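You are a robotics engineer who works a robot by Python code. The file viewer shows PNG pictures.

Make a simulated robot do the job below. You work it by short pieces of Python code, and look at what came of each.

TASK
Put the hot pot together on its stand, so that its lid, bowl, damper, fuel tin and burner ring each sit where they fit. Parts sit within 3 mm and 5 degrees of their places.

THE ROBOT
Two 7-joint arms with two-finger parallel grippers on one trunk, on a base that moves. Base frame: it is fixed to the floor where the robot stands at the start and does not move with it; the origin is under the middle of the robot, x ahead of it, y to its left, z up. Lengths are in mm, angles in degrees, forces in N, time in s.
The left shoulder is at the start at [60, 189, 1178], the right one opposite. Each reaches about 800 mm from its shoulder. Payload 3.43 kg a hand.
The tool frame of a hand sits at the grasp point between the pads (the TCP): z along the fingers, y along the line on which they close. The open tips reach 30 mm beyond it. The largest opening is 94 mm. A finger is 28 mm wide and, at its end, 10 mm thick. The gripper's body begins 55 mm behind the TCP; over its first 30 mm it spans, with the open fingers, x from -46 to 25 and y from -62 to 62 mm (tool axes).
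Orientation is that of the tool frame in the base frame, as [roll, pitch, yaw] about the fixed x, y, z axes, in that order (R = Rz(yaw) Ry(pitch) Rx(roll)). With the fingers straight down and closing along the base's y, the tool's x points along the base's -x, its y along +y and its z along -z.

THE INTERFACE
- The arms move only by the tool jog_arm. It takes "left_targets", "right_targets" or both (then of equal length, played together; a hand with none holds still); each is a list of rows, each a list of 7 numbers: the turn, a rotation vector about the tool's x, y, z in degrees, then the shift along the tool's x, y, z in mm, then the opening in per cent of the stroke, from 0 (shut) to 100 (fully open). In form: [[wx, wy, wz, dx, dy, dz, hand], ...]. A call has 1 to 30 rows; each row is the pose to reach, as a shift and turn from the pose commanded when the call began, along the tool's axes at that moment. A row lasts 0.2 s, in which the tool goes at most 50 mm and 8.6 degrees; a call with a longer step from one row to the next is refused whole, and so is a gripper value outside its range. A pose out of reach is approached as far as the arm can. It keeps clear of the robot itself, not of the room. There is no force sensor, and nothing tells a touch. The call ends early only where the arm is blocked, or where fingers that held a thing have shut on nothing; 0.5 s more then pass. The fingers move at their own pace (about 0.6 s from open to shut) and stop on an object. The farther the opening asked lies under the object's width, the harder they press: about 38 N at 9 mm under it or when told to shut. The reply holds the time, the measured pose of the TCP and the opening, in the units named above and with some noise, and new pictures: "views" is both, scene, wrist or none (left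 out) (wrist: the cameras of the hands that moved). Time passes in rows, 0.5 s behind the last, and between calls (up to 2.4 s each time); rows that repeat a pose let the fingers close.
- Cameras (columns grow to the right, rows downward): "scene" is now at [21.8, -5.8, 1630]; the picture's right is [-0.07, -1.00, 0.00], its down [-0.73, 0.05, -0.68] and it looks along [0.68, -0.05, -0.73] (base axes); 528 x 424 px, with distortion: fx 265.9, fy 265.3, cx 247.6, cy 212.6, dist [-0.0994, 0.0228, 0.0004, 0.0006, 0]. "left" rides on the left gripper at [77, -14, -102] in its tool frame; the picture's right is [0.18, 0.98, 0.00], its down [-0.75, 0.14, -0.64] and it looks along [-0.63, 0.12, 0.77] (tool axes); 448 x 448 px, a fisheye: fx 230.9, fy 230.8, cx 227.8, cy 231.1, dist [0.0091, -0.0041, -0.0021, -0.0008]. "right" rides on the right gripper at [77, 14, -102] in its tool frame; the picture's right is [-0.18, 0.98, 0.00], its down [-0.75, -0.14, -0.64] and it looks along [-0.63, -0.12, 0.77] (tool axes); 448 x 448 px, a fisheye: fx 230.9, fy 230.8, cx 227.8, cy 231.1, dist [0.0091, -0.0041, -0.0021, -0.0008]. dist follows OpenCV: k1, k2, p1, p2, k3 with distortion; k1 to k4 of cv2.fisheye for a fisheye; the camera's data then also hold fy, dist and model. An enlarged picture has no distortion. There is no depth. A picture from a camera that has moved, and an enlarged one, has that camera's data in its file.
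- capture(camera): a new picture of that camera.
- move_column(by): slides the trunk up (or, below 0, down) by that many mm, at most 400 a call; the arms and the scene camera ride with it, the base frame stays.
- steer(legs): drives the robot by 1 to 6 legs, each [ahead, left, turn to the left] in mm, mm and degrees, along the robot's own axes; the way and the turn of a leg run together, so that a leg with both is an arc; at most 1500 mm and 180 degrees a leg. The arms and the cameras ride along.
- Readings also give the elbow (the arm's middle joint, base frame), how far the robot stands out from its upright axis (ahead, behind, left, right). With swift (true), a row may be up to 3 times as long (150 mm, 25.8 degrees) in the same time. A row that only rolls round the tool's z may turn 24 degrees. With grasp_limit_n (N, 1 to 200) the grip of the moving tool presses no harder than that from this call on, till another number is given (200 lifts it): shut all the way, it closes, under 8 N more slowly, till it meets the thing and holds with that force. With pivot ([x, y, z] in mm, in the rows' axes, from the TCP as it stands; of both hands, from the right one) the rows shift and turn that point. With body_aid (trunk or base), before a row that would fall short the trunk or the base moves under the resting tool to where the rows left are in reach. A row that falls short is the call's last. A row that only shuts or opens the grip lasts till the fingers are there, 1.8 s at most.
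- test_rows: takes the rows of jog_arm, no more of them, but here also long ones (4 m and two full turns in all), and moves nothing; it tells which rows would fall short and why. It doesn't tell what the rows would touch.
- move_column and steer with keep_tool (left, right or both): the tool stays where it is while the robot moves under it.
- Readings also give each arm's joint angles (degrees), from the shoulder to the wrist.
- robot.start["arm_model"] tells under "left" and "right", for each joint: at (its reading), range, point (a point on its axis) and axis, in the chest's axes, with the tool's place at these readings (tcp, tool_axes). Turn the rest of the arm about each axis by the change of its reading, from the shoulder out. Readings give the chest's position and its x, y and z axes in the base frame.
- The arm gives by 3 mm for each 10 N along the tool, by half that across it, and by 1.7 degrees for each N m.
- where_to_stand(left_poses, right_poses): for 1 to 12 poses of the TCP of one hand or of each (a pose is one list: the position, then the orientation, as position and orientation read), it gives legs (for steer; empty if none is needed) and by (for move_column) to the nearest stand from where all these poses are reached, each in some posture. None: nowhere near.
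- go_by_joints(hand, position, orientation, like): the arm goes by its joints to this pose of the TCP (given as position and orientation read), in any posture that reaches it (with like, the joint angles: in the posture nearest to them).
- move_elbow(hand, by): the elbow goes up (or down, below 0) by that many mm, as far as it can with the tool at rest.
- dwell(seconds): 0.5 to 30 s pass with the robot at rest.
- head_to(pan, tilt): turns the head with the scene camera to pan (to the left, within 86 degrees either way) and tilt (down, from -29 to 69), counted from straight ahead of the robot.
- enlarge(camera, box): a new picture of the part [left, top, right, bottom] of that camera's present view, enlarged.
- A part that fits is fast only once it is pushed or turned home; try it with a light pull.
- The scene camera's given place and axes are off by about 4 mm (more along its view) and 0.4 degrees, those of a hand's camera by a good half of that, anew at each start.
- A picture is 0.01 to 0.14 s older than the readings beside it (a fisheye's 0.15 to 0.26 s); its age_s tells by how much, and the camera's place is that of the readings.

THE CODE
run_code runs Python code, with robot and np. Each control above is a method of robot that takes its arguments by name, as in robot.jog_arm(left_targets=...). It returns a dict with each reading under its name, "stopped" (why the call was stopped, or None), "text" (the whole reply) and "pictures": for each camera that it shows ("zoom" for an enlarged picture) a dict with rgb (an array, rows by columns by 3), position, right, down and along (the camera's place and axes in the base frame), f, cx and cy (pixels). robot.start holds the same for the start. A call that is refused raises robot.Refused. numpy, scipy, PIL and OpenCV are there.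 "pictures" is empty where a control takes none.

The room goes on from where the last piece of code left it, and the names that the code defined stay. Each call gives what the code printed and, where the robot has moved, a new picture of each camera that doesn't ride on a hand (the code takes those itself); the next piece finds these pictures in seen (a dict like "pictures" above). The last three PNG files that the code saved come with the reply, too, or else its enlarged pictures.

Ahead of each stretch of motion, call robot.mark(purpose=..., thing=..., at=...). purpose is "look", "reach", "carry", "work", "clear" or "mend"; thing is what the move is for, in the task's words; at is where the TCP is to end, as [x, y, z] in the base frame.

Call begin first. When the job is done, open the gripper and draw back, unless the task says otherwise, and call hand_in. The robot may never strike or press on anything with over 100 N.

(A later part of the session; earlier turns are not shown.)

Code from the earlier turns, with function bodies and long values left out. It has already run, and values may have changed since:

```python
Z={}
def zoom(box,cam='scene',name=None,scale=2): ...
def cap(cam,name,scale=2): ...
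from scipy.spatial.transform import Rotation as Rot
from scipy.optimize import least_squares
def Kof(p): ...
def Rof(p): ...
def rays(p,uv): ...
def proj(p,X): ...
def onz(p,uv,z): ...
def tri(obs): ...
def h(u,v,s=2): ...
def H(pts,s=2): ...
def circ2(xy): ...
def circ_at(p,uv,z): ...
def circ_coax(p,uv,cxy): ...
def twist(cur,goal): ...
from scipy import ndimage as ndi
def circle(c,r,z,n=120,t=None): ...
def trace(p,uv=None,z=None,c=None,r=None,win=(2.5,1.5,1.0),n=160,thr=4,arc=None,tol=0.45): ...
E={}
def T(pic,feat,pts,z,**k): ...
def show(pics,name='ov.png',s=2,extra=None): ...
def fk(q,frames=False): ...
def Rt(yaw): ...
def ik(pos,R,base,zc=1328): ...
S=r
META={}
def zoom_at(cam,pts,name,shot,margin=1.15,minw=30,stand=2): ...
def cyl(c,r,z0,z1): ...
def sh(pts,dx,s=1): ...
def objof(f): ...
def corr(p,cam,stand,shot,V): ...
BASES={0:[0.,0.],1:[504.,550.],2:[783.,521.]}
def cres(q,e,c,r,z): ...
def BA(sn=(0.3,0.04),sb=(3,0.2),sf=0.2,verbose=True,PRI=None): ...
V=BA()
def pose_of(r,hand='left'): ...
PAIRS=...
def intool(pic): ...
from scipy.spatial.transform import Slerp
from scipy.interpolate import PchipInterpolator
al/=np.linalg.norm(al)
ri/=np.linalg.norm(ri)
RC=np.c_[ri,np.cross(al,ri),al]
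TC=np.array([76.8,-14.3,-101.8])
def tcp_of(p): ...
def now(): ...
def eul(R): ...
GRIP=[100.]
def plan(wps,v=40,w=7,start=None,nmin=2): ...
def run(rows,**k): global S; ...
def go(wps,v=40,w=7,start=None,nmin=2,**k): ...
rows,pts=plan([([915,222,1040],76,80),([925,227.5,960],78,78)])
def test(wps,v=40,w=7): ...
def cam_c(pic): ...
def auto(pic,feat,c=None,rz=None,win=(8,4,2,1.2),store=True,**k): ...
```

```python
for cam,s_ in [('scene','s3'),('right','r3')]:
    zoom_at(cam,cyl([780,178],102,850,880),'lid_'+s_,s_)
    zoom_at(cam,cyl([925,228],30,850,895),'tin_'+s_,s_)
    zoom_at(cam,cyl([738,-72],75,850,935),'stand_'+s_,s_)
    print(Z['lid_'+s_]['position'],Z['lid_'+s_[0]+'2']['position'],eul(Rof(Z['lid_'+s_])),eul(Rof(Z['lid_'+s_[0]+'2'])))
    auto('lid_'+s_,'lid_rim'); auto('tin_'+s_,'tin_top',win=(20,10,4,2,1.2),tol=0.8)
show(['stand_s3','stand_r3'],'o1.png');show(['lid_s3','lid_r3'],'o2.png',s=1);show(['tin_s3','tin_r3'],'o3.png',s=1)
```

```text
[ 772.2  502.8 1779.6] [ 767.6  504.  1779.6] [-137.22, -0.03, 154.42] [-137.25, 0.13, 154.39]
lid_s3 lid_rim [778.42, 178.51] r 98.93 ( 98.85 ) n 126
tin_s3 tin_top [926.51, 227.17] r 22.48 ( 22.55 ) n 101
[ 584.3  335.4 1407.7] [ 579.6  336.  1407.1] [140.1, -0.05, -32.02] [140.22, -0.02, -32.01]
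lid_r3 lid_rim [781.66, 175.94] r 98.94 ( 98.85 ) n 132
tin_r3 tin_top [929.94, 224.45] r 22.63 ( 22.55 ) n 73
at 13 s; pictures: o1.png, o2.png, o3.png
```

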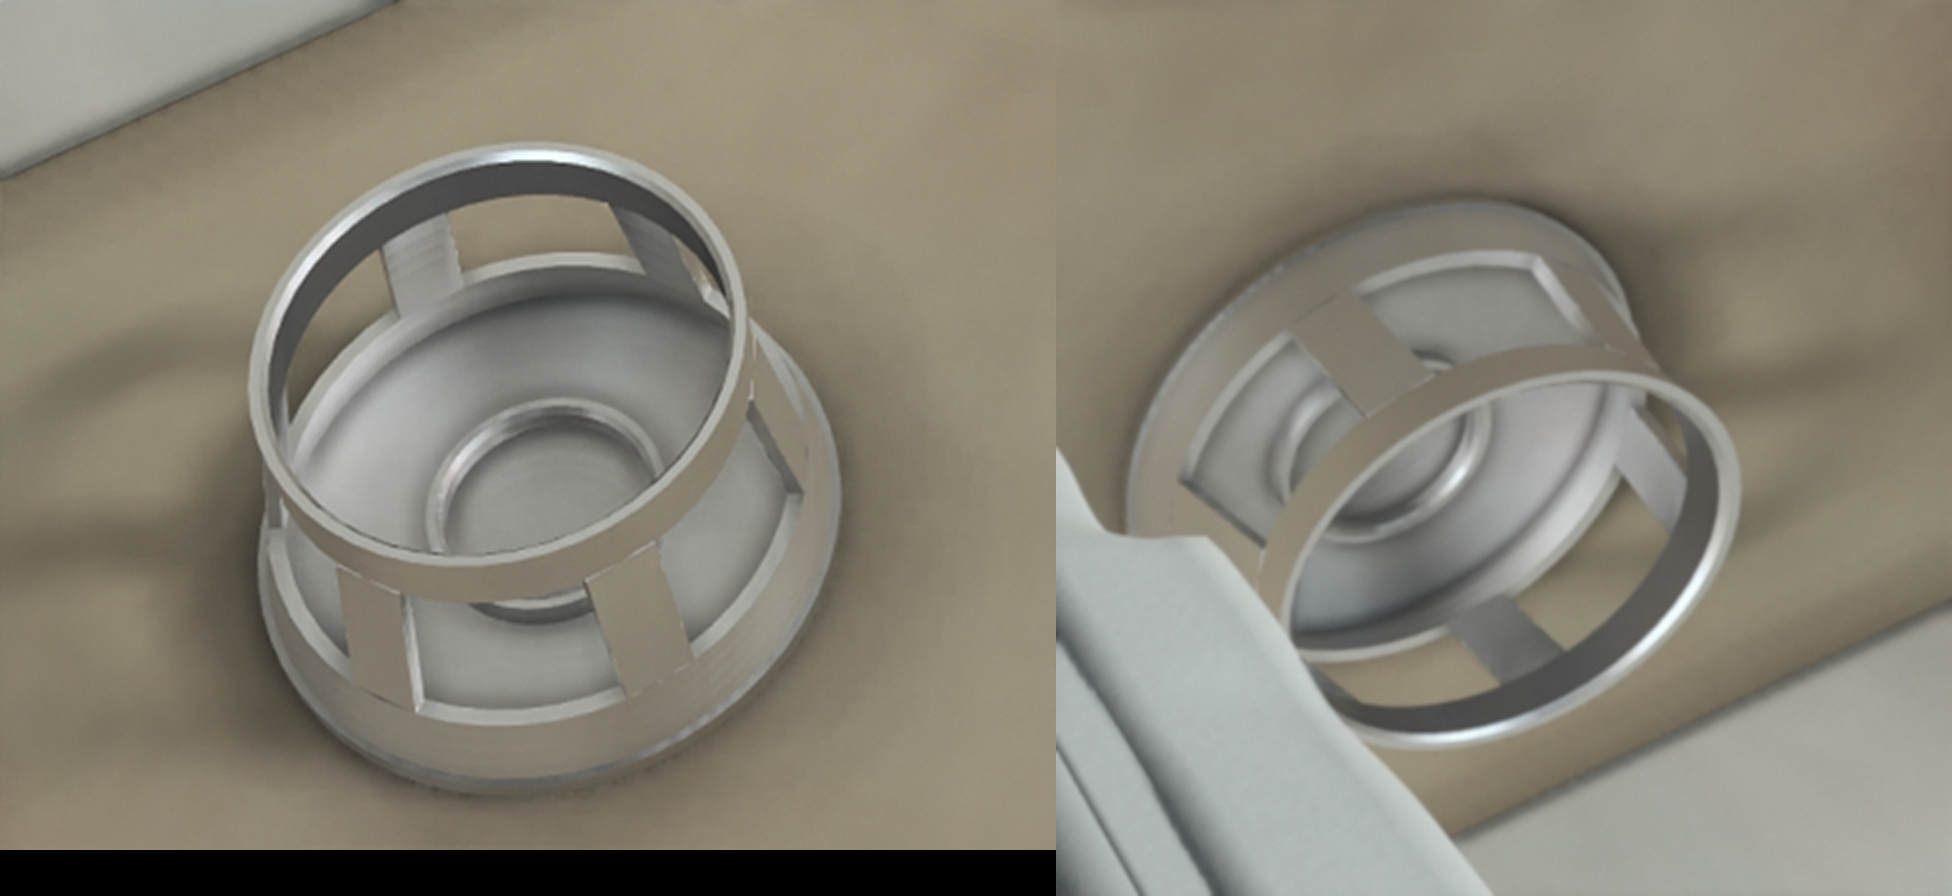

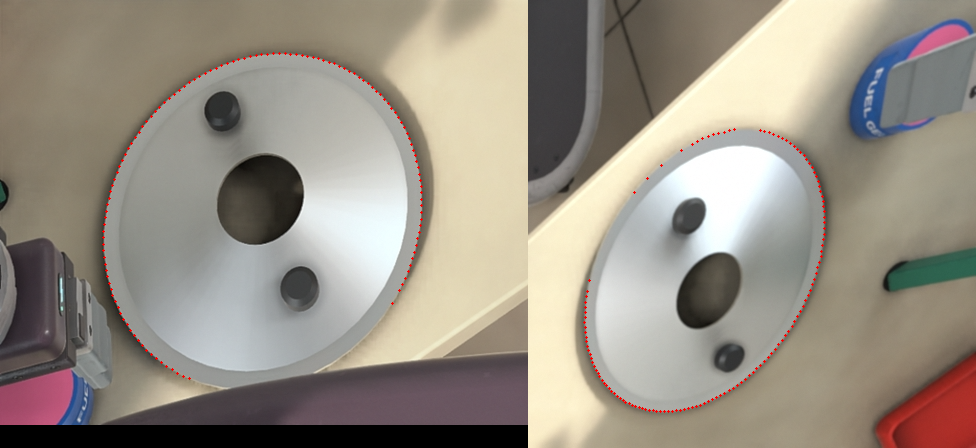

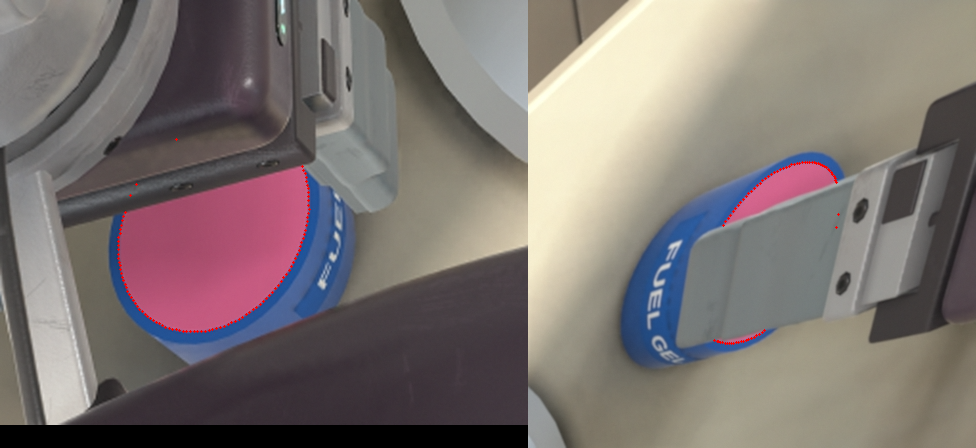

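```python
t,R=now(); print(t,eul(R))
zoom_at('left',cyl(V['c_tin']+[3,-3],27,852,895),'tin_l3b','l3')
auto('tin_l3b','tin_top',c=[928.7,224.1],win=(8,4,2,1.2),tol=0.8,store=False)
T('stand_s3','stand_top',[(248,390),(748,315),(535,142),(455,567)],937)
T('stand_r3','stand_top',sh([(1741,475),(1600,370),(1430,749),(1281,610),(1400,445)],1056),937)
for k,(c,st,s_) in list(META.items()):
    if s_ in('s2','l2','r2'): META[k]=(c,'2a',s_)
BASES['2a']=[783.,521.]
V=BA(sn=(0.5,0.06))
```

```text
[926.8 226.  957.2] [-179.83, -0.06, 77.82]
tin_l3b tin_top [928.68, 224.19] r 22.66 ( 22.55 ) n 160
stand_s3 stand_top [744.6 -67.4] 57.86 160
stand_r3 stand_top [735.  -71.4] 57.88 127
cost 163.90091119513266
b_0 [1.6, 2.0, 0.03] +- 
b_1 [2.21, -0.25, -0.0] +- 
b_2a [3.76, -1.93, -0.02] +- 
c_bowl [1200.94, 73.23] +- [1.56, 1.58]
c_damper [1072.27, 265.21] +- [1.35, 1.4]
c_lid [779.58, 176.87] +- [1.11, 1.22]
c_ring [1411.4, 216.35] +- [2.35, 1.81]
c_stand [737.15, -71.06] +- [1.23, 1.33]
c_tin [927.3, 225.03] +- [1.18, 1.28]
f_bowl_rim [99.59, 921.19] +- [0.21, 1.84]
f_chim_top [23.5, 1002.93] +- [0.06, 1.77]
f_damper_rim [29.44, 866.77] +- [0.07, 1.9]
f_lid_hole [26.59, 879.77] +- [0.06, 1.86]
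f_lid_rim [98.61, 861.12] +- [0.18, 1.84]
f_ring_flange [29.23, 865.38] +- [0.09, 2.13]
f_ring_top [17.96, 878.39] +- [0.06, 2.11]
f_stand_base [71.63, 858.2] +- [0.14, 1.86]
f_stand_top [57.74, 937.84] +- [0.11, 1.78]
f_tin_top [22.49, 895.24] +- [0.04, 1.81]
m_left [-1.45, -0.67, 0.98, 0.09, -0.1, 0.09, 0.14] +- [1.12, 1.17, 1.69, 0.05, 0.08, 0.09, 0.09]
m_right [2.76, -0.91, -1.81, -0.1, 0.04, -0.09, 0.24] +- [1.13, 1.21, 1.76, 0.07, 0.09, 0.09, 0.12]
m_scene [1.29, -5.01, 4.58, -0.01, 0.3, 0.06, -0.01] +- [1.32, 1.29, 2.04, 0.05, 0.08, 0.09, 0.11]
n_l1 [0.09, -0.16, 0.78, -0.05, 0.02, -0.01] +- 
n_l2 [0.14, -0.1, -0.65, 0.05, -0.02, -0.03] +- 
n_l3 [-0.3, 0.28, -0.18, 0.0, -0.03, 0.03] +- 
n_r2 [0.44, -0.28, -0.0, -0.03, -0.02, 0.01] +- 
n_r3 [-0.21, 0.24, -0.0, 0.02, 0.03, -0.0] +- 
n_s0 [0.04, 0.06, -0.16, 0.04, -0.02, 0.0] +- 
n_s1 [-0.03, 0.15, 0.18, 0.01, 0.01, 0.01] +- 
n_s2 [-0.47, 0.32, 0.38, 0.05, 0.1, -0.03] +- 
n_s3 [0.3, -0.51, -0.34, -0.02, -0.06, 0.0] +- 
{}
at 13 s; pictures: tin_l3b.png
```

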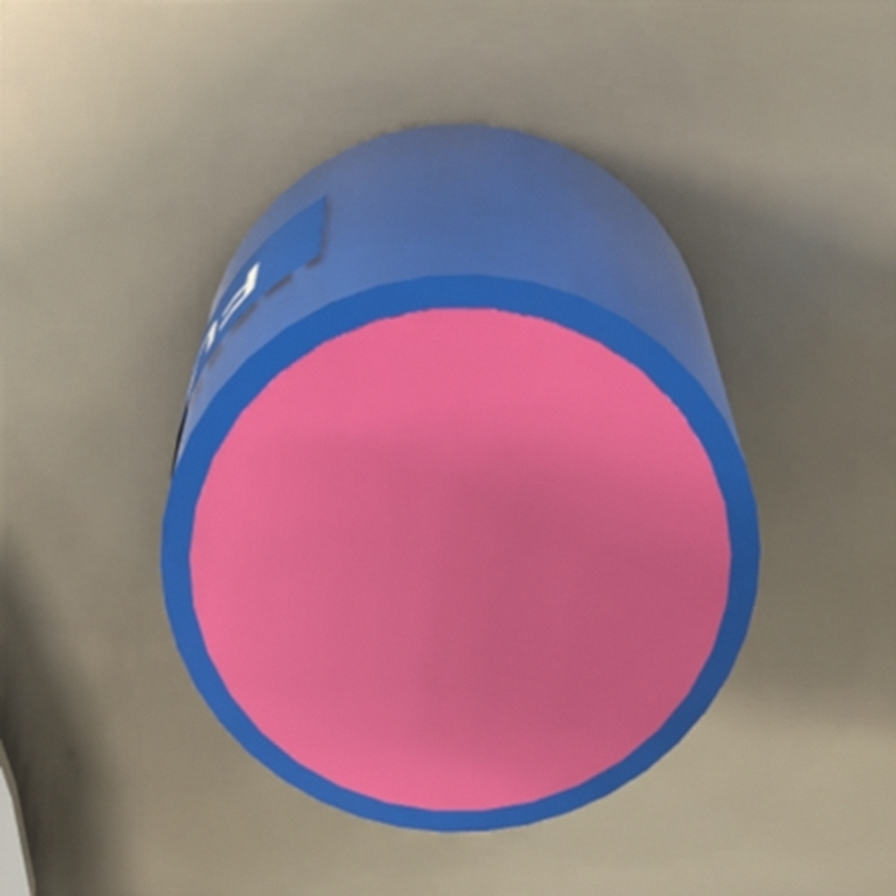

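```python
TIP=[('tipa',(472,205),1,-1),('tipa',(490,728),-1,-1),('tipb',(452,181),1,1),('tipb',(239,652),-1,1)]
def tool_cam(pic,V):
    return corr(intool(pic),'left',None,None,V)
def PRI(V):
    X=np.array([onz(tool_cam(pic,V),H([uv]),30)[0] for pic,uv,a,b in TIP]); return list(X.mean(0)[:2]/0.35)
V=BA(sn=(0.5,0.06),PRI=PRI,verbose=False)
print({k:np.round(V[k],2).tolist() for k in ['c_tin','f_tin_top','m_left','c_stand','f_stand_top']},PRI(V))
q=cam_c('tin_l3')
print('outer',circ_at(q,H([(205,585),(795,570),(503,304),(497,853)]),V['f_tin_top'][1]))
print('bottom',circ_coax(q,H([(500,156),(400,180),(320,240),(600,178),(690,245)]),V['c_tin']))
c=V['c_tin']
robot.mark(purpose='reach',thing='fuel tin',at=[float(c[0]),float(c[1]),898])
rows,_=plan([([c[0],c[1],898],78,74)],v=30)
rows+=[rows[-1][:6]+[45.]]
run(rows)
zoom_at('left',cyl(c,27,852,895),'tin_l4','l4')
```

```text
{'c_tin': [928.62, 225.58], 'f_tin_top': [22.51, 894.64], 'm_left': [-0.14, -1.38, 0.81, 0.1, -0.08, 0.07, 0.14], 'c_stand': [738.45, -70.82], 'f_stand_top': [57.79, 937.25]} [np.float64(-0.2189998659454773), np.float64(-0.32725130640393224)]
outer (array([928.6, 225.7]), np.float64(24.951792775916086))
bottom (np.float64(0.5066714192959887), np.float64(851.75), np.float64(24.189405522713066), array([929.1, 225.6]))
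rows 5 stopped None | read [930.9, 229.0, 894.6] [179.9, 0.2, 78.3] | cam [931.09, 228.91, 894.86] [179.93, 0.03, 78.33] | grip 41.8 | q [18.7, 47.2, 59.4, 100.5, 0.1, -27.3, -9.1] chest z 1327.9
["left joints allow a turn about the tool's z of: [160.0, -180.0]"]
at 14 s; pictures: scene, tin_l4.png
```

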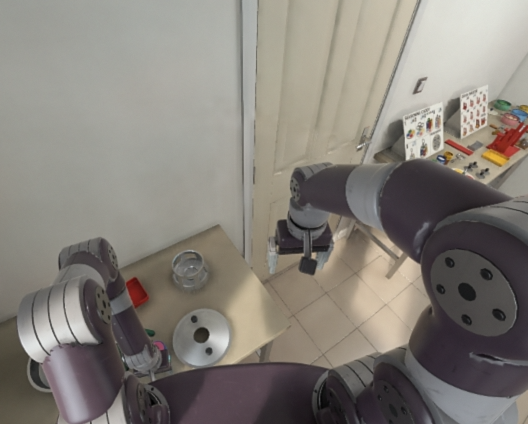

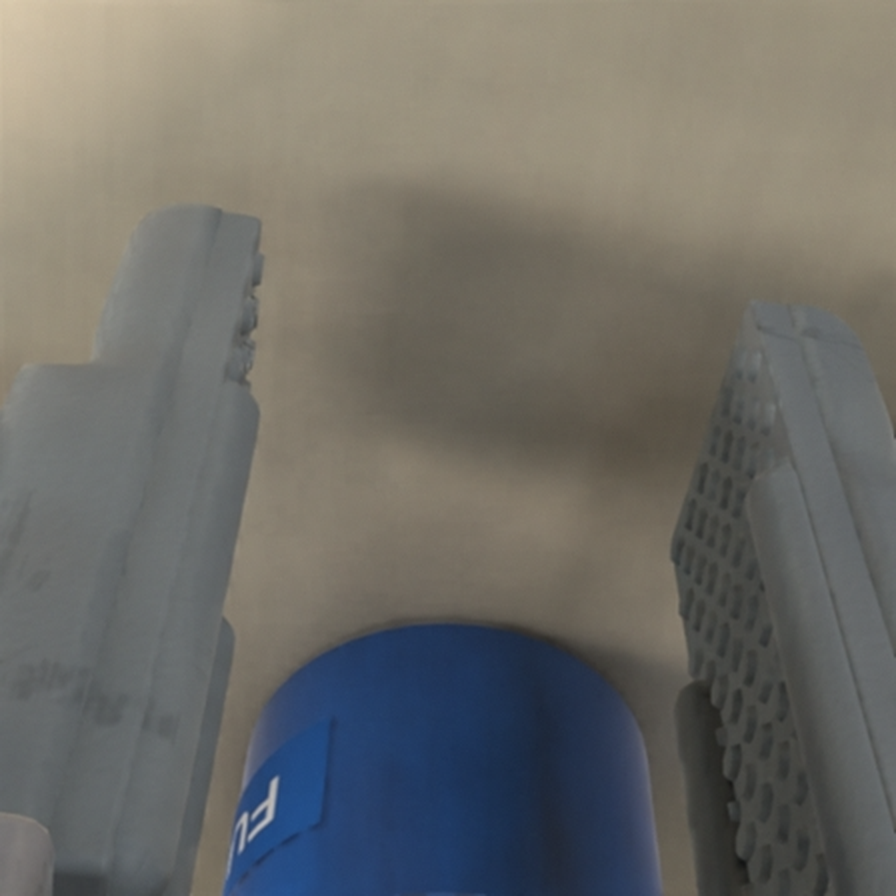

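```python
cap('left','left4')
zoom_at('right',cyl([925,200],70,850,930),'tin_r4','r4')
zoom_at('scene',cyl([925,200],70,850,930),'tin_s4','s4')
t,R=now(); print(t,eul(R))
```

```text
[931.1 228.9 894.9] [179.93, 0.03, 78.33]
at 14 s; pictures: left4.png, tin_r4.png, tin_s4.png
```

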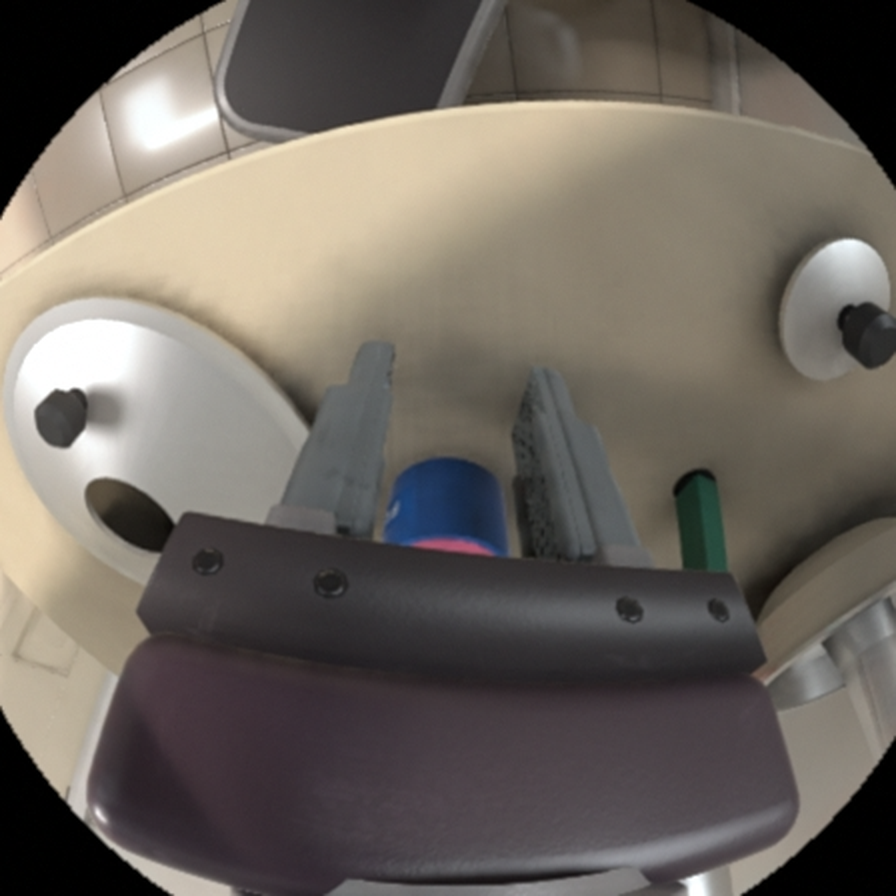

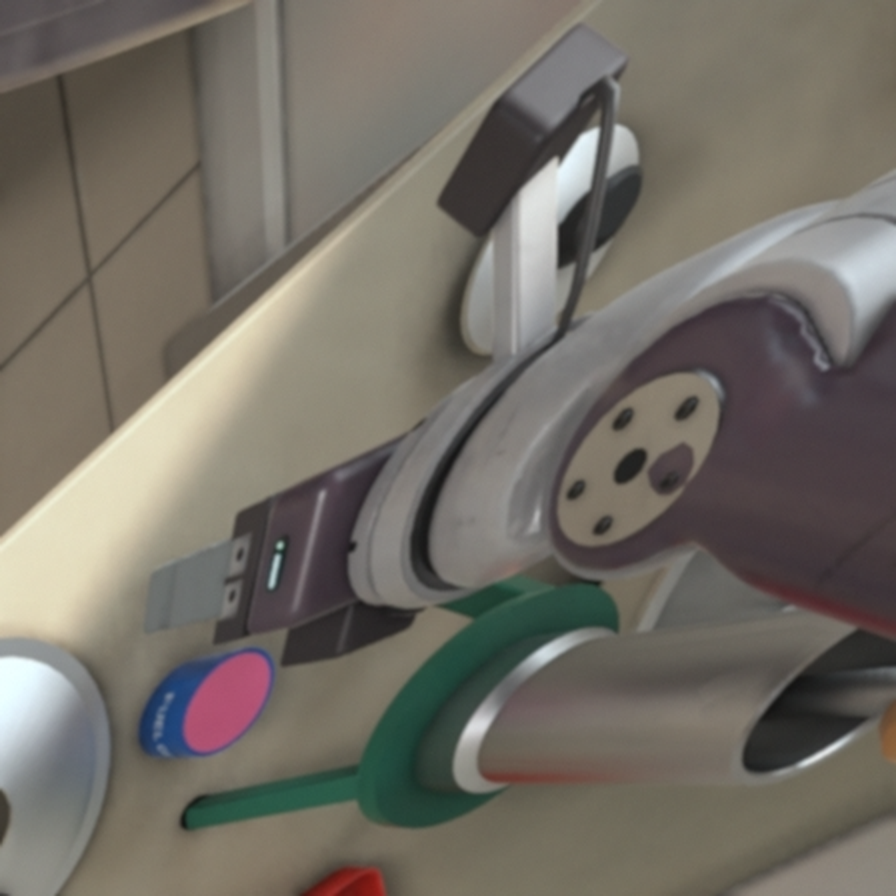

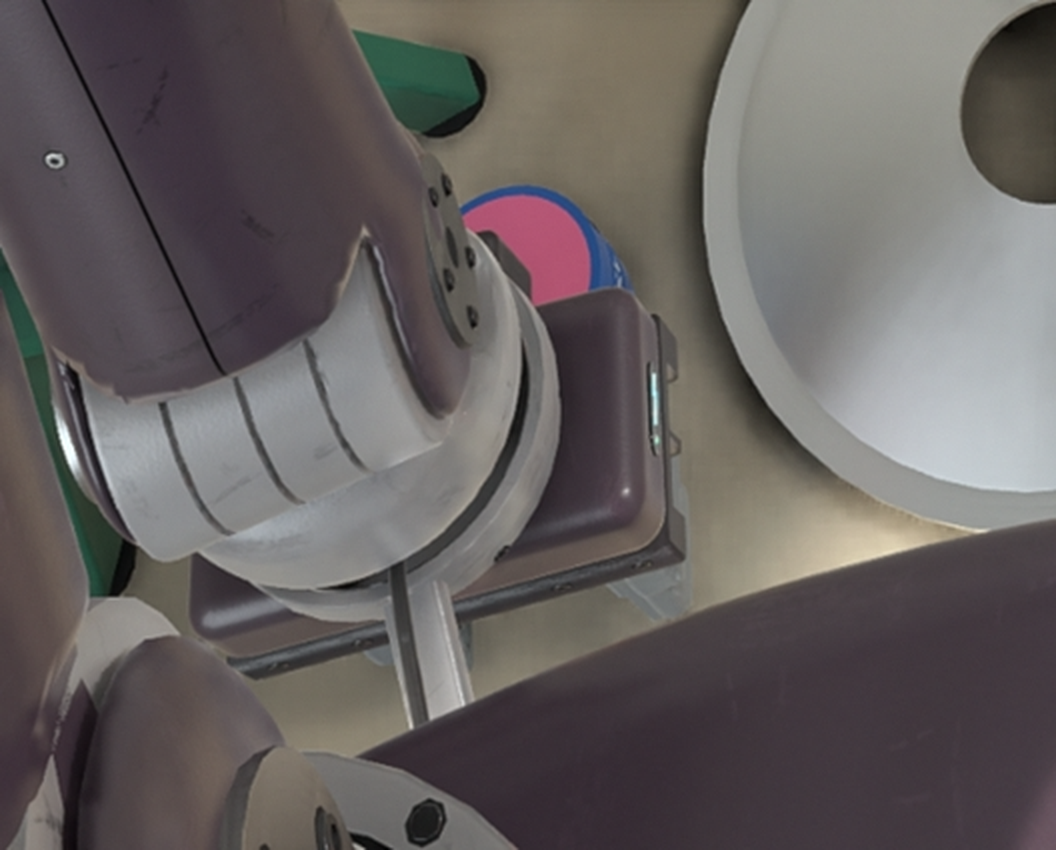

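```python
zoom_at('left',cyl(V['c_lid'],100,858,862),'lid_l4','l4',margin=1.0)
zoom_at('left',cyl(V['c_damper'],32,852,900),'damper_l4','l4')
auto('lid_l4','lid_rim',store=False); auto('damper_l4','damper_rim',win=(14,8,4,2,1.2),store=False)
o=trace(cam_c('tin_r4'),H([(183,722),(271,680),(245,654),(205,752)]),894.6); print(o['c'],o['r'])
o=trace(cam_c('tin_s4'),H([(465,215),(525,194),(591,260),(570,210)]),894.6); print(o['c'],o['r'])
print(circ_at(cam_c('tin_l4'),H([(270,692),(350,642),(455,624),(560,648),(635,715)]),853))
q=tool_cam('tin_l4',V); print(onz(q,H([(262,218),(751,299),(670,555)]),30))
print(S['text'])
zoom([345,35,400,85],cam='right',name='fing_r4'); META['fing_r4']=('right',2,'r4')
```

```text
lid_l4 lid_rim [782.44, 179.84] r 97.8 ( 98.69 ) n 91
damper_l4 damper_rim [1071.07, 268.83] r 29.72 ( 29.46 ) n 37
[924.9 164.9] 22.654473666422994
[922.6 165. ] 21.556115726139094
(array([925.3, 165.7]), np.float64(25.61991905898396))
[[ 13.8 -22.1  30. ]
 [ 14.   21.9  30. ]
 [-15.1  22.1  30. ]]
time_s: 14.2
left_position: [930.9, 229.0, 894.6]
left_orientation: [179.9, 0.2, 78.3]
left_grip_width: 41.8
left_joint angles: [18.7, 47.2, 59.4, 100.5, 0.1, -27.3, -9.1]
left_elbow: [926.1, 137.0, 1356.4]
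right_position: [542.8, 268.8, 1305.2]
right_orientation: [-180.0, -0.1, 68.6]
right_grip_width: 94.0
right_joint angles: [-11.8, -5.6, 9.2, 122.4, 0.0, 54.0, 11.7]
right_elbow: [582.0, 503.5, 1641.0]
left joints allow a turn about the tool's z of: [160.0, -180.0]
trunk travel left (down, up): [-900.0, 90.0]
robot x, y, heading: [784.8, 524.1, -111.5]
stands out: [379.0, 247.0, 333.0, 266.0]
chest position: [784.7, 519.9, 1327.9]
chest axes: [[-0.3646, -0.9311, -0.0009], [0.9311, -0.3646, -0.0004], [0.0001, -0.001, 1.0]]
head pan, tilt: [-4.2, 47.2]
at 14 s; pictures: lid_l4.png, damper_l4.png, fing_r4.png
```

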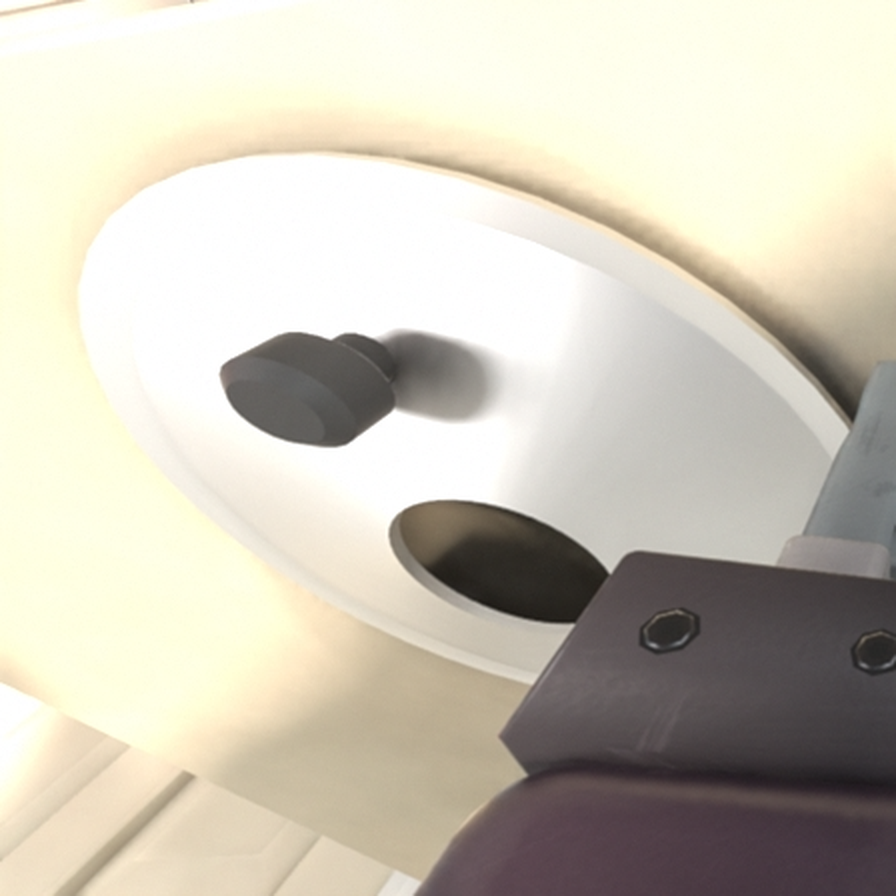

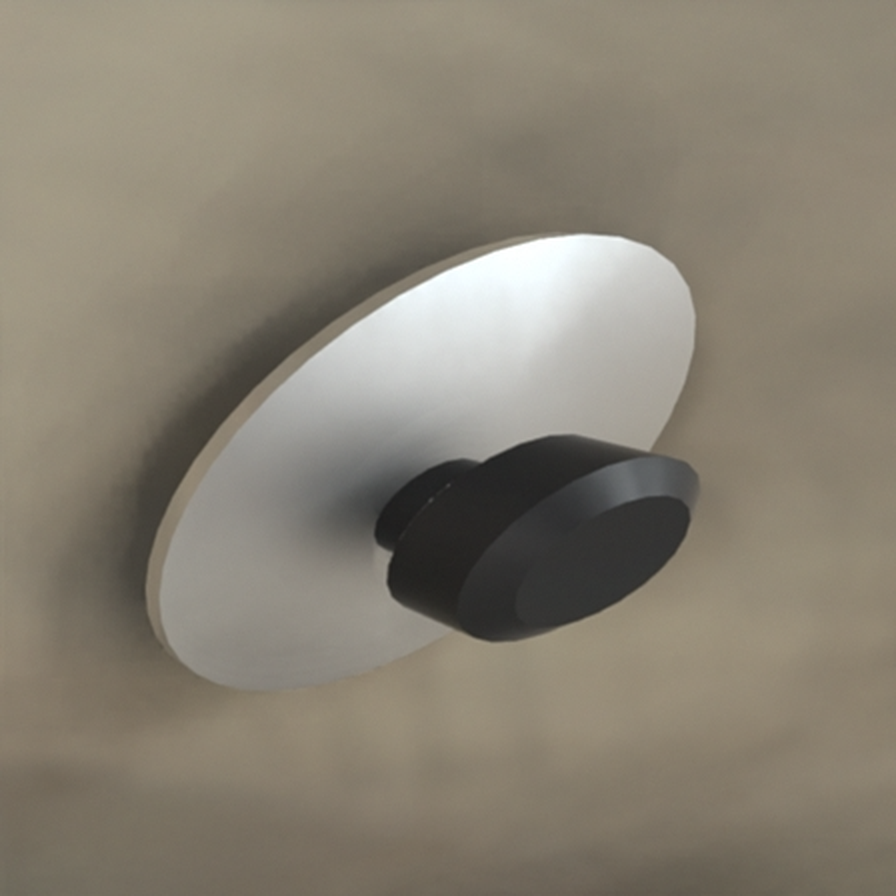

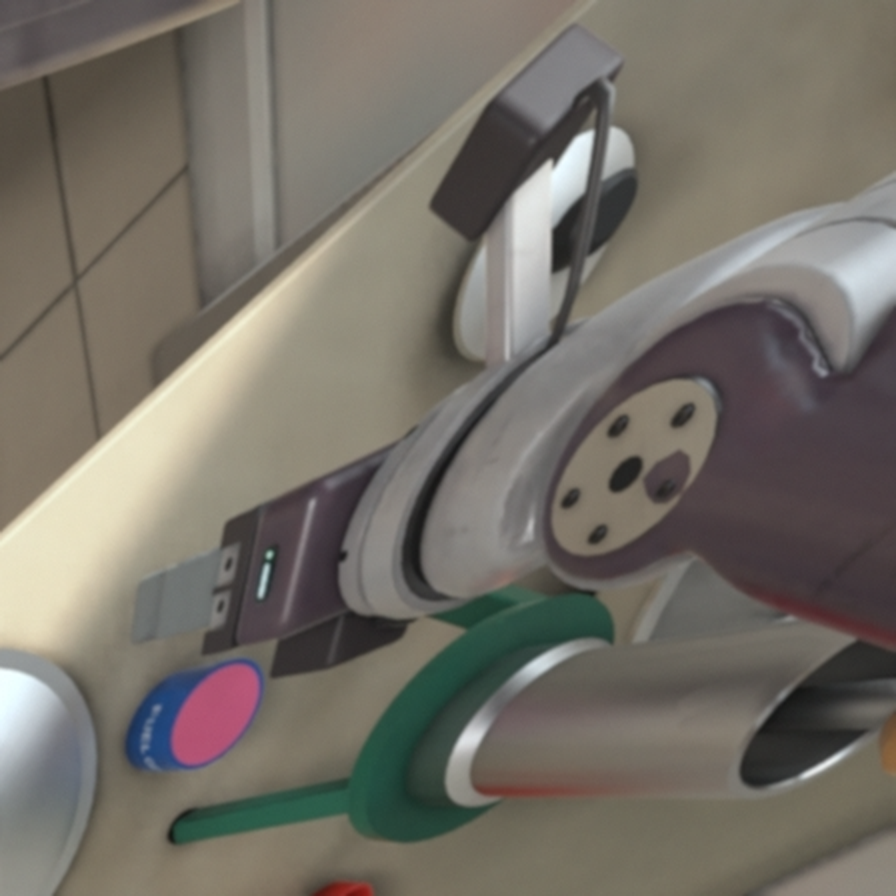

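```python
T('bowl0','press_tube',[(443,305),(627,298),(535,349),(490,263)],1083)
T('bowl1','press_tube',[(167,612),(423,525),(355,476),(240,664),(240,515)],1083)
T('bowl0','press_plate',[(431,655),(734,640),(585,738),(480,590)],958)
T('bowl_l2','press_plate',[(33,700),(221,568),(170,532),(90,773),(75,585)],958)
T('lid_l4','lid_hole',[(389,537),(450,499),(560,623),(600,565),(440,592)],879)
T('damper_l4','damper_rim',[(160,610),(696,320),(590,234),(260,690),(330,355)],866)
V=BA(sn=(0.8,0.08),PRI=PRI)
```

```text
bowl0 press_tube [997.  105.1] 27.78 95
bowl1 press_tube [1007.2  102.7] 27.89 120
bowl0 press_plate [997.6 105.4] 49.68 79
bowl_l2 press_plate [1005.8  102.3] 49.78 107
lid_l4 lid_hole [779.9 178.2] 24.79 41
damper_l4 damper_rim [1075.1  267. ] 29.38 126
cost 608.0075397021243
b_0 [2.39, 1.04, 0.01] +- 
b_1 [2.01, -1.19, -0.01] +- 
b_2a [3.27, -2.1, -0.03] +- 
c_bowl [1203.46, 73.68] +- [1.0, 1.33]
c_damper [1074.97, 266.38] +- [0.76, 1.11]
c_lid [780.42, 177.35] +- [0.62, 1.01]
c_press [1009.33, 101.02] +- [0.71, 1.13]
c_ring [1415.35, 217.51] +- [1.86, 1.53]
c_stand [738.06, -71.18] +- [0.83, 1.21]
c_tin [928.5, 225.7] +- [0.61, 1.02]
f_bowl_rim [99.91, 919.54] +- [0.21, 1.7]
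f_chim_top [23.57, 1001.52] +- [0.06, 1.63]
f_damper_rim [29.5, 863.74] +- [0.07, 1.72]
f_lid_hole [26.35, 879.3] +- [0.06, 1.69]
f_lid_rim [98.83, 859.76] +- [0.19, 1.71]
f_press_plate [49.88, 955.35] +- [0.11, 1.64]
f_press_tube [27.96, 1080.57] +- [0.07, 1.56]
f_ring_flange [29.35, 862.97] +- [0.08, 1.98]
f_ring_top [18.03, 876.03] +- [0.06, 1.96]
f_stand_base [71.83, 856.81] +- [0.15, 1.72]
f_stand_top [57.89, 936.67] +- [0.11, 1.64]
f_tin_top [22.54, 893.89] +- [0.04, 1.68]
m_left [-0.14, -1.96, 1.02, -0.12, -0.07, 0.04, -0.04] +- [0.38, 0.41, 1.72, 0.05, 0.08, 0.09, 0.08]
m_right [2.67, -1.62, -2.28, -0.1, 0.06, -0.12, 0.23] +- [0.99, 1.02, 1.77, 0.07, 0.09, 0.1, 0.11]
m_scene [0.67, -4.46, 2.98, -0.02, 0.29, 0.02, -0.03] +- [1.2, 1.06, 2.04, 0.05, 0.09, 0.09, 0.11]
n_l1 [0.19, -0.44, 0.84, 0.15, 0.08, -0.02] +- 
n_l2 [-0.07, -0.22, -0.34, 0.21, -0.09, -0.04] +- 
n_l3 [-0.53, 0.39, -0.69, 0.09, -0.06, -0.02] +- 
n_l4 [-0.05, 0.21, 0.11, -0.52, 0.1, 0.06] +- 
n_r2 [0.9, -0.25, -0.02, -0.03, -0.02, 0.03] +- 
n_r3 [-0.27, 0.26, -0.06, 0.02, 0.03, -0.0] +- 
n_s0 [0.17, 0.07, -0.27, 0.06, -0.02, 0.0] +- 
n_s1 [-0.05, 0.35, 0.29, 0.01, 0.01, 0.02] +- 
n_s2 [-0.6, 0.32, 0.49, 0.05, 0.09, -0.02] +- 
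n_s3 [0.31, -0.71, -0.35, -0.02, -0.04, -0.01] +- 
{('lid1', 'lid_hole'): 0.44, ('lid_l2', 'lid_hole'): 0.42, ('lid_l4', 'lid_hole'): 1.44, ('damper_l4', 'damper_rim'): 0.53}
at 14 s; pictures: none, as the robot has not moved
```

```python
E.pop(('lid_l4','lid_hole')); E.pop(('damper_l4','damper_rim'))
V=BA(sn=(0.8,0.08),PRI=PRI,verbose=False)
rows,pts=plan([([930,225,925],95,82),([925,185,948],135,82),([924.3,165.3,935],143,82),([924.3,165.3,902],143,82)],v=30,w=12); print(pts)
print(robot.test_rows(left_targets=rows)['text'])
robot.mark(purpose='mend',thing='fuel tin',at=[924.3,165.3,902])
try: run(rows)
except robot.Refused as e: print('refused',e)
```

```text
[[930.9 228.5 904.5]
 [930.3 226.2 921. ]
 [929.2 221.1 932. ]
 [927.7 211.7 940.5]
 [926.1 198.8 946.2]
 [924.9 182.6 947.6]
 [924.3 165.3 929.8]
 [924.3 165.3 911.3]
 [924.3 165.3 902. ]]
every row is in reach
refused row 2 steps farther than a row can; nothing moved
at 14 s; pictures: scene
```

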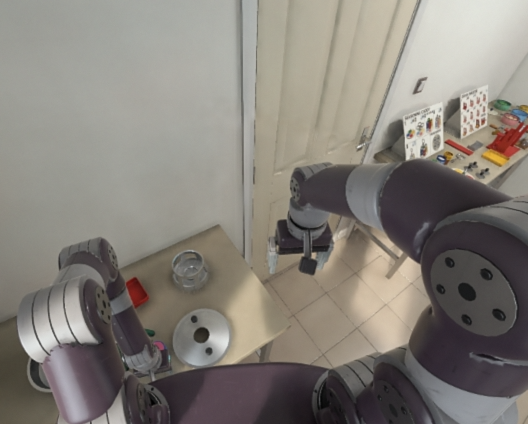

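```python
robot.mark(purpose='mend',thing='fuel tin',at=[924.3,165.3,902])
go([([930,225,925],95,82),([925,185,948],135,82),([924.3,165.3,935],143,82),([924.3,165.3,902],143,82)],v=26,w=8.3)
```

```text
rows 11 stopped None | read [922.8, 162.8, 902.8] [-179.9, -0.2, 142.7] | cam [924.09, 161.77, 901.83] [-179.9, -0.25, 142.71] | grip 77.0 | q [17.8, 46.9, 51.3, 96.5, -0.9, -14.8, 57.2] chest z 1328.0
["left joints allow a turn about the tool's z of: [230.0, -110.0]"]
at 17 s; pictures: scene
```

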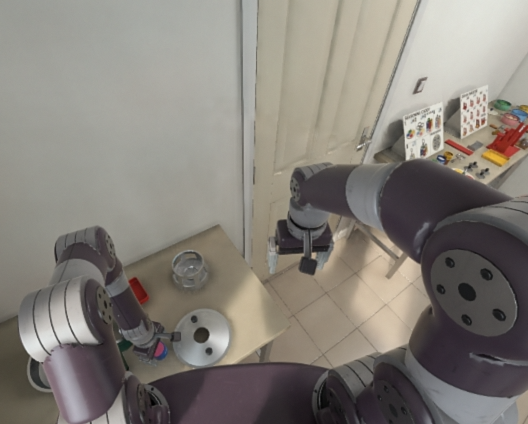

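```python
zoom_at('left',cyl([924,165],45,852,895),'tin_l5','l5',margin=1.0)
o=auto('tin_l5','tin_top',c=[924.3,165.3],win=(20,10,4,2,1.2),store=False,tol=0.8)
t,R=now(); print(t,eul(R),'tin in tool',(np.r_[o['c'],o['z']]-t)@R)
zoom_at('right',cyl([925,165],60,850,930),'tin_r5','r5')
```

```text
tin_l5 tin_top [923.09, 166.76] r 22.65 ( 22.54 ) n 72
[924.1 161.8 901.8] [-179.9, -0.25, 142.71] tin in tool [3.8 3.4 7.8]
at 17 s; pictures: tin_l5.png, tin_r5.png
```

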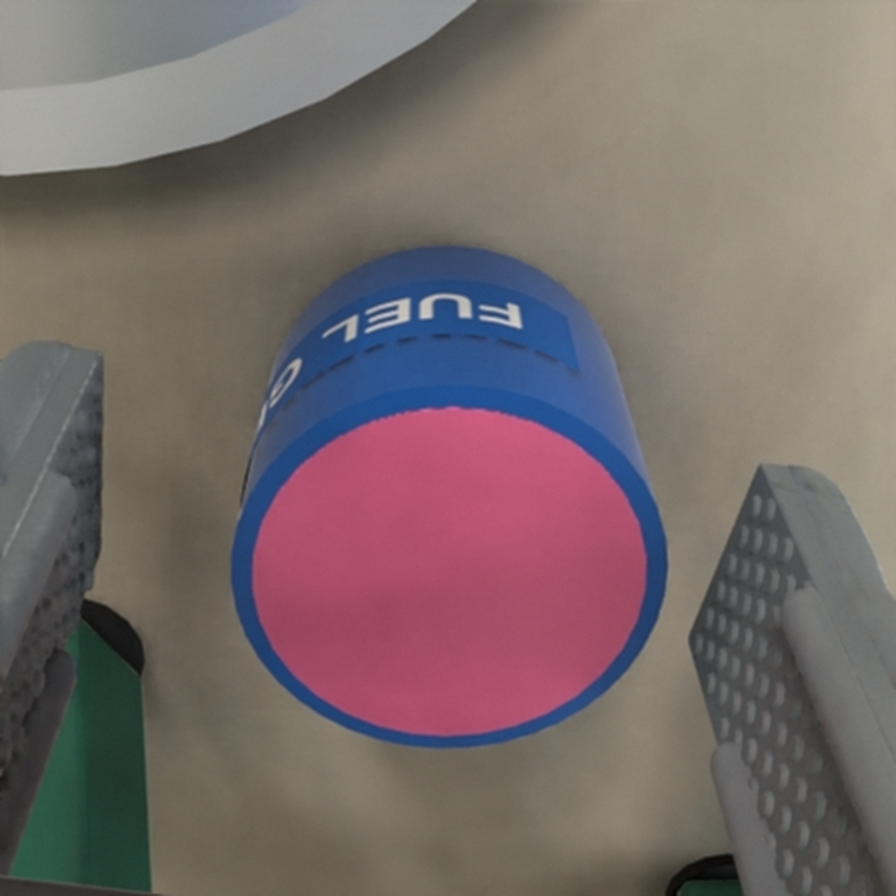

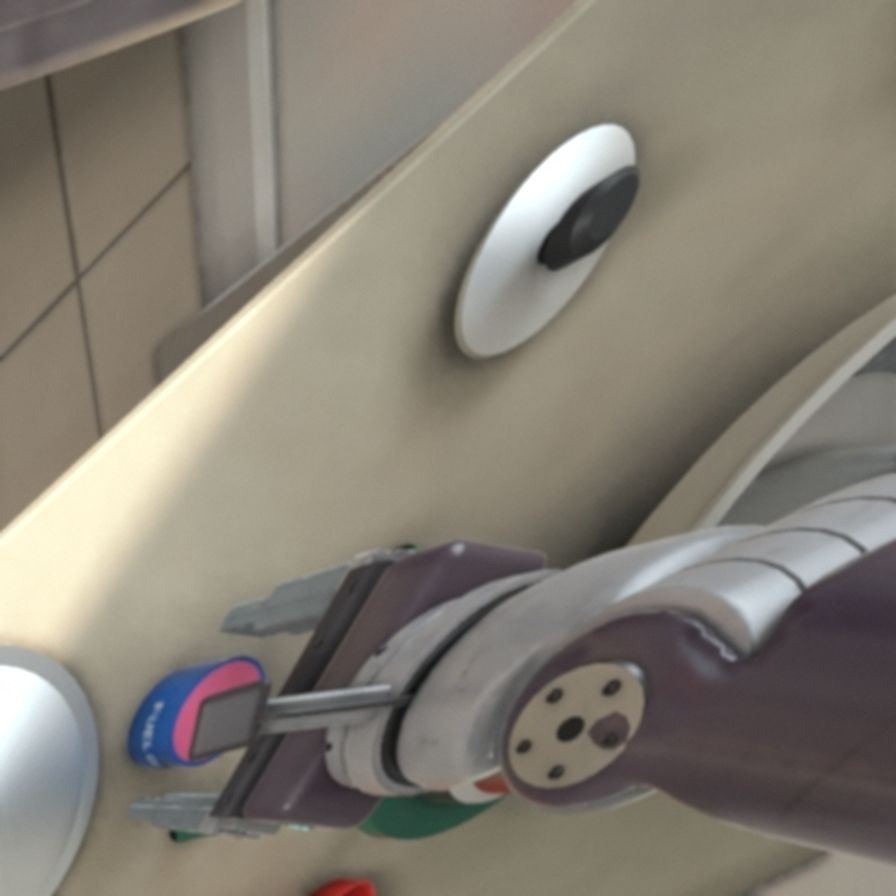

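```python
def fit3(q,e,r,X0,n0,free_n=False):
    # circle of known radius r: centre (and normal) from edge points e in camera q
    d=rays(q,e); o=np.array(q['position']); n0=np.array(n0,float); a=np.cross(n0,[1,0,0]); a/=np.linalg.norm(a); b=np.cross(n0,a)
    def N(x):
        n=n0+(x[3]*a+x[4]*b if free_n else 0); return n/np.linalg.norm(n)
    def f(x):
        n=N(x); s=((x[:3]-o)@n)/(d@n); return np.linalg.norm(o+d*s[:,None]-x[:3],axis=1)-r
    s=least_squares(f,np.r_[X0,0,0] if free_n else X0,loss='soft_l1',f_scale=0.1)
    return s.x[:3],N(s.x),float(np.sqrt((s.fun**2).mean()))
def pink_edge(p):
    im=p['rgb'].astype(float); g=ndi.gaussian_filter(im[...,0]-im[...,1],0.6)
    from numpy import median
    m=(g>45); lab,n=ndi.label(m); k=np.argmax(ndi.sum(m,lab,range(1,n+1)))+1; m=ndi.binary_fill_holes(lab==k)
    cy,cx=ndi.center_of_mass(m); out=[]
    for a in np.linspace(0,2*np.pi,180,endpoint=False):
        s=np.arange(0,400,0.1); u=cx+s*np.cos(a); v=cy+s*np.sin(a); mm=ndi.map_coordinates(m.astype(float),[v,u],order=0)
        i=np.argmax(mm<0.5); gg=ndi.map_coordinates(g,[v[i-35:i+35],u[i-35:i+35]],order=1)
        if len(gg)<70 or gg[-1]>-5: continue
        j=np.argmax(gg<(gg[0]+gg[-1])/2); out.append([u[i-35+j],v[i-35+j]])
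    return np.array(out)
e=pink_edge(Z['tin_l5']); print(len(e))
for fr in (False,True):
    X,n,rms=fit3(tool_cam('tin_l5',V),e,22.54,[0,0,8],R.T@[0,0,-1],fr); print(np.round(X,2).tolist(),np.round(np.degrees(n[:2]),2).tolist(),rms)
e=pink_edge(Z['tin_l3b']); print(len(e))
for fr in (False,True):
    X,n,rms=fit3(tool_cam('tin_l3b',V),e,22.54,[0,0,60],tcp_of(Z['tin_l3b'])[1].T@[0,0,-1],fr); print(np.round(X,2).tolist(),np.round(np.degrees(n[:2]),2).tolist(),rms)
```

```text
180
[0.6, 2.94, 12.45] [-0.25, 0.1] 0.03979137504992911
[0.5, 2.97, 12.62] [-0.5, 0.07] 0.03223736689066892
180
[-0.46, 2.38, 62.7] [-0.06, 0.17] 0.03529447198380388
[-0.53, 2.4, 62.88] [-0.32, 0.14] 0.030688621668560498
at 17 s; pictures: none, as the robot has not moved
```

```python
print(onz(tool_cam('tin_l5',V),H([(102,351),(760,465),(689,638)]),30))
print(Z['tin_l5']['position'],Z['tin_l5']['f'],Z['tin_l5']['cx'],Z['tin_l5']['cy'],Z['tin_l5'].get('age_s'))
zoom_at('left',cyl(V['c_lid'],100,858,862),'lid_l5','l5',margin=1.05)
zoom_at('left',cyl([924,165],35,852,895),'tin_l5b','l5',margin=1.0)
e=pink_edge(Z['tin_l5b']); print(fit3(tool_cam('tin_l5b',V),e,22.54,[0,0,8],R.T@[0,0,-1]))
def fkw(S):
    p,Rr=fk(S['left_joint angles']); A=np.array(S['chest axes']).T; return A@p+S['chest position']
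print(fkw(S),S['left_position'],S['chest position'],S['chest axes'])
auto('lid_l5','lid_rim',win=(14,8,4,2,1.2)); show(['lid_l5']); E.pop(('lid_l5','lid_rim'))
```

```text
[[ 13.9 -40.   30. ]
 [ 13.7  39.6  30. ]
 [-13.4  39.7  30. ]]
[ 854.8  196.8 1004. ] 596.0 208.8 345.8 0.182
(array([ 0.5,  3. , 12.4]), array([-0.,  0.,  1.]), 0.04161211579762955)
[923.4 163.4 904.4] [922.8, 162.8, 902.8] [784.7, 519.8, 1328.0] [[-0.3646, -0.9311, -0.001], [0.9311, -0.3646, -0.0005], [0.0001, -0.0011, 1.0]]
lid_l5 lid_rim [783.24, 177.49] r 95.73 ( 98.83 ) n 87
at 17 s; pictures: lid_l5.png, tin_l5b.png, ov.png
```

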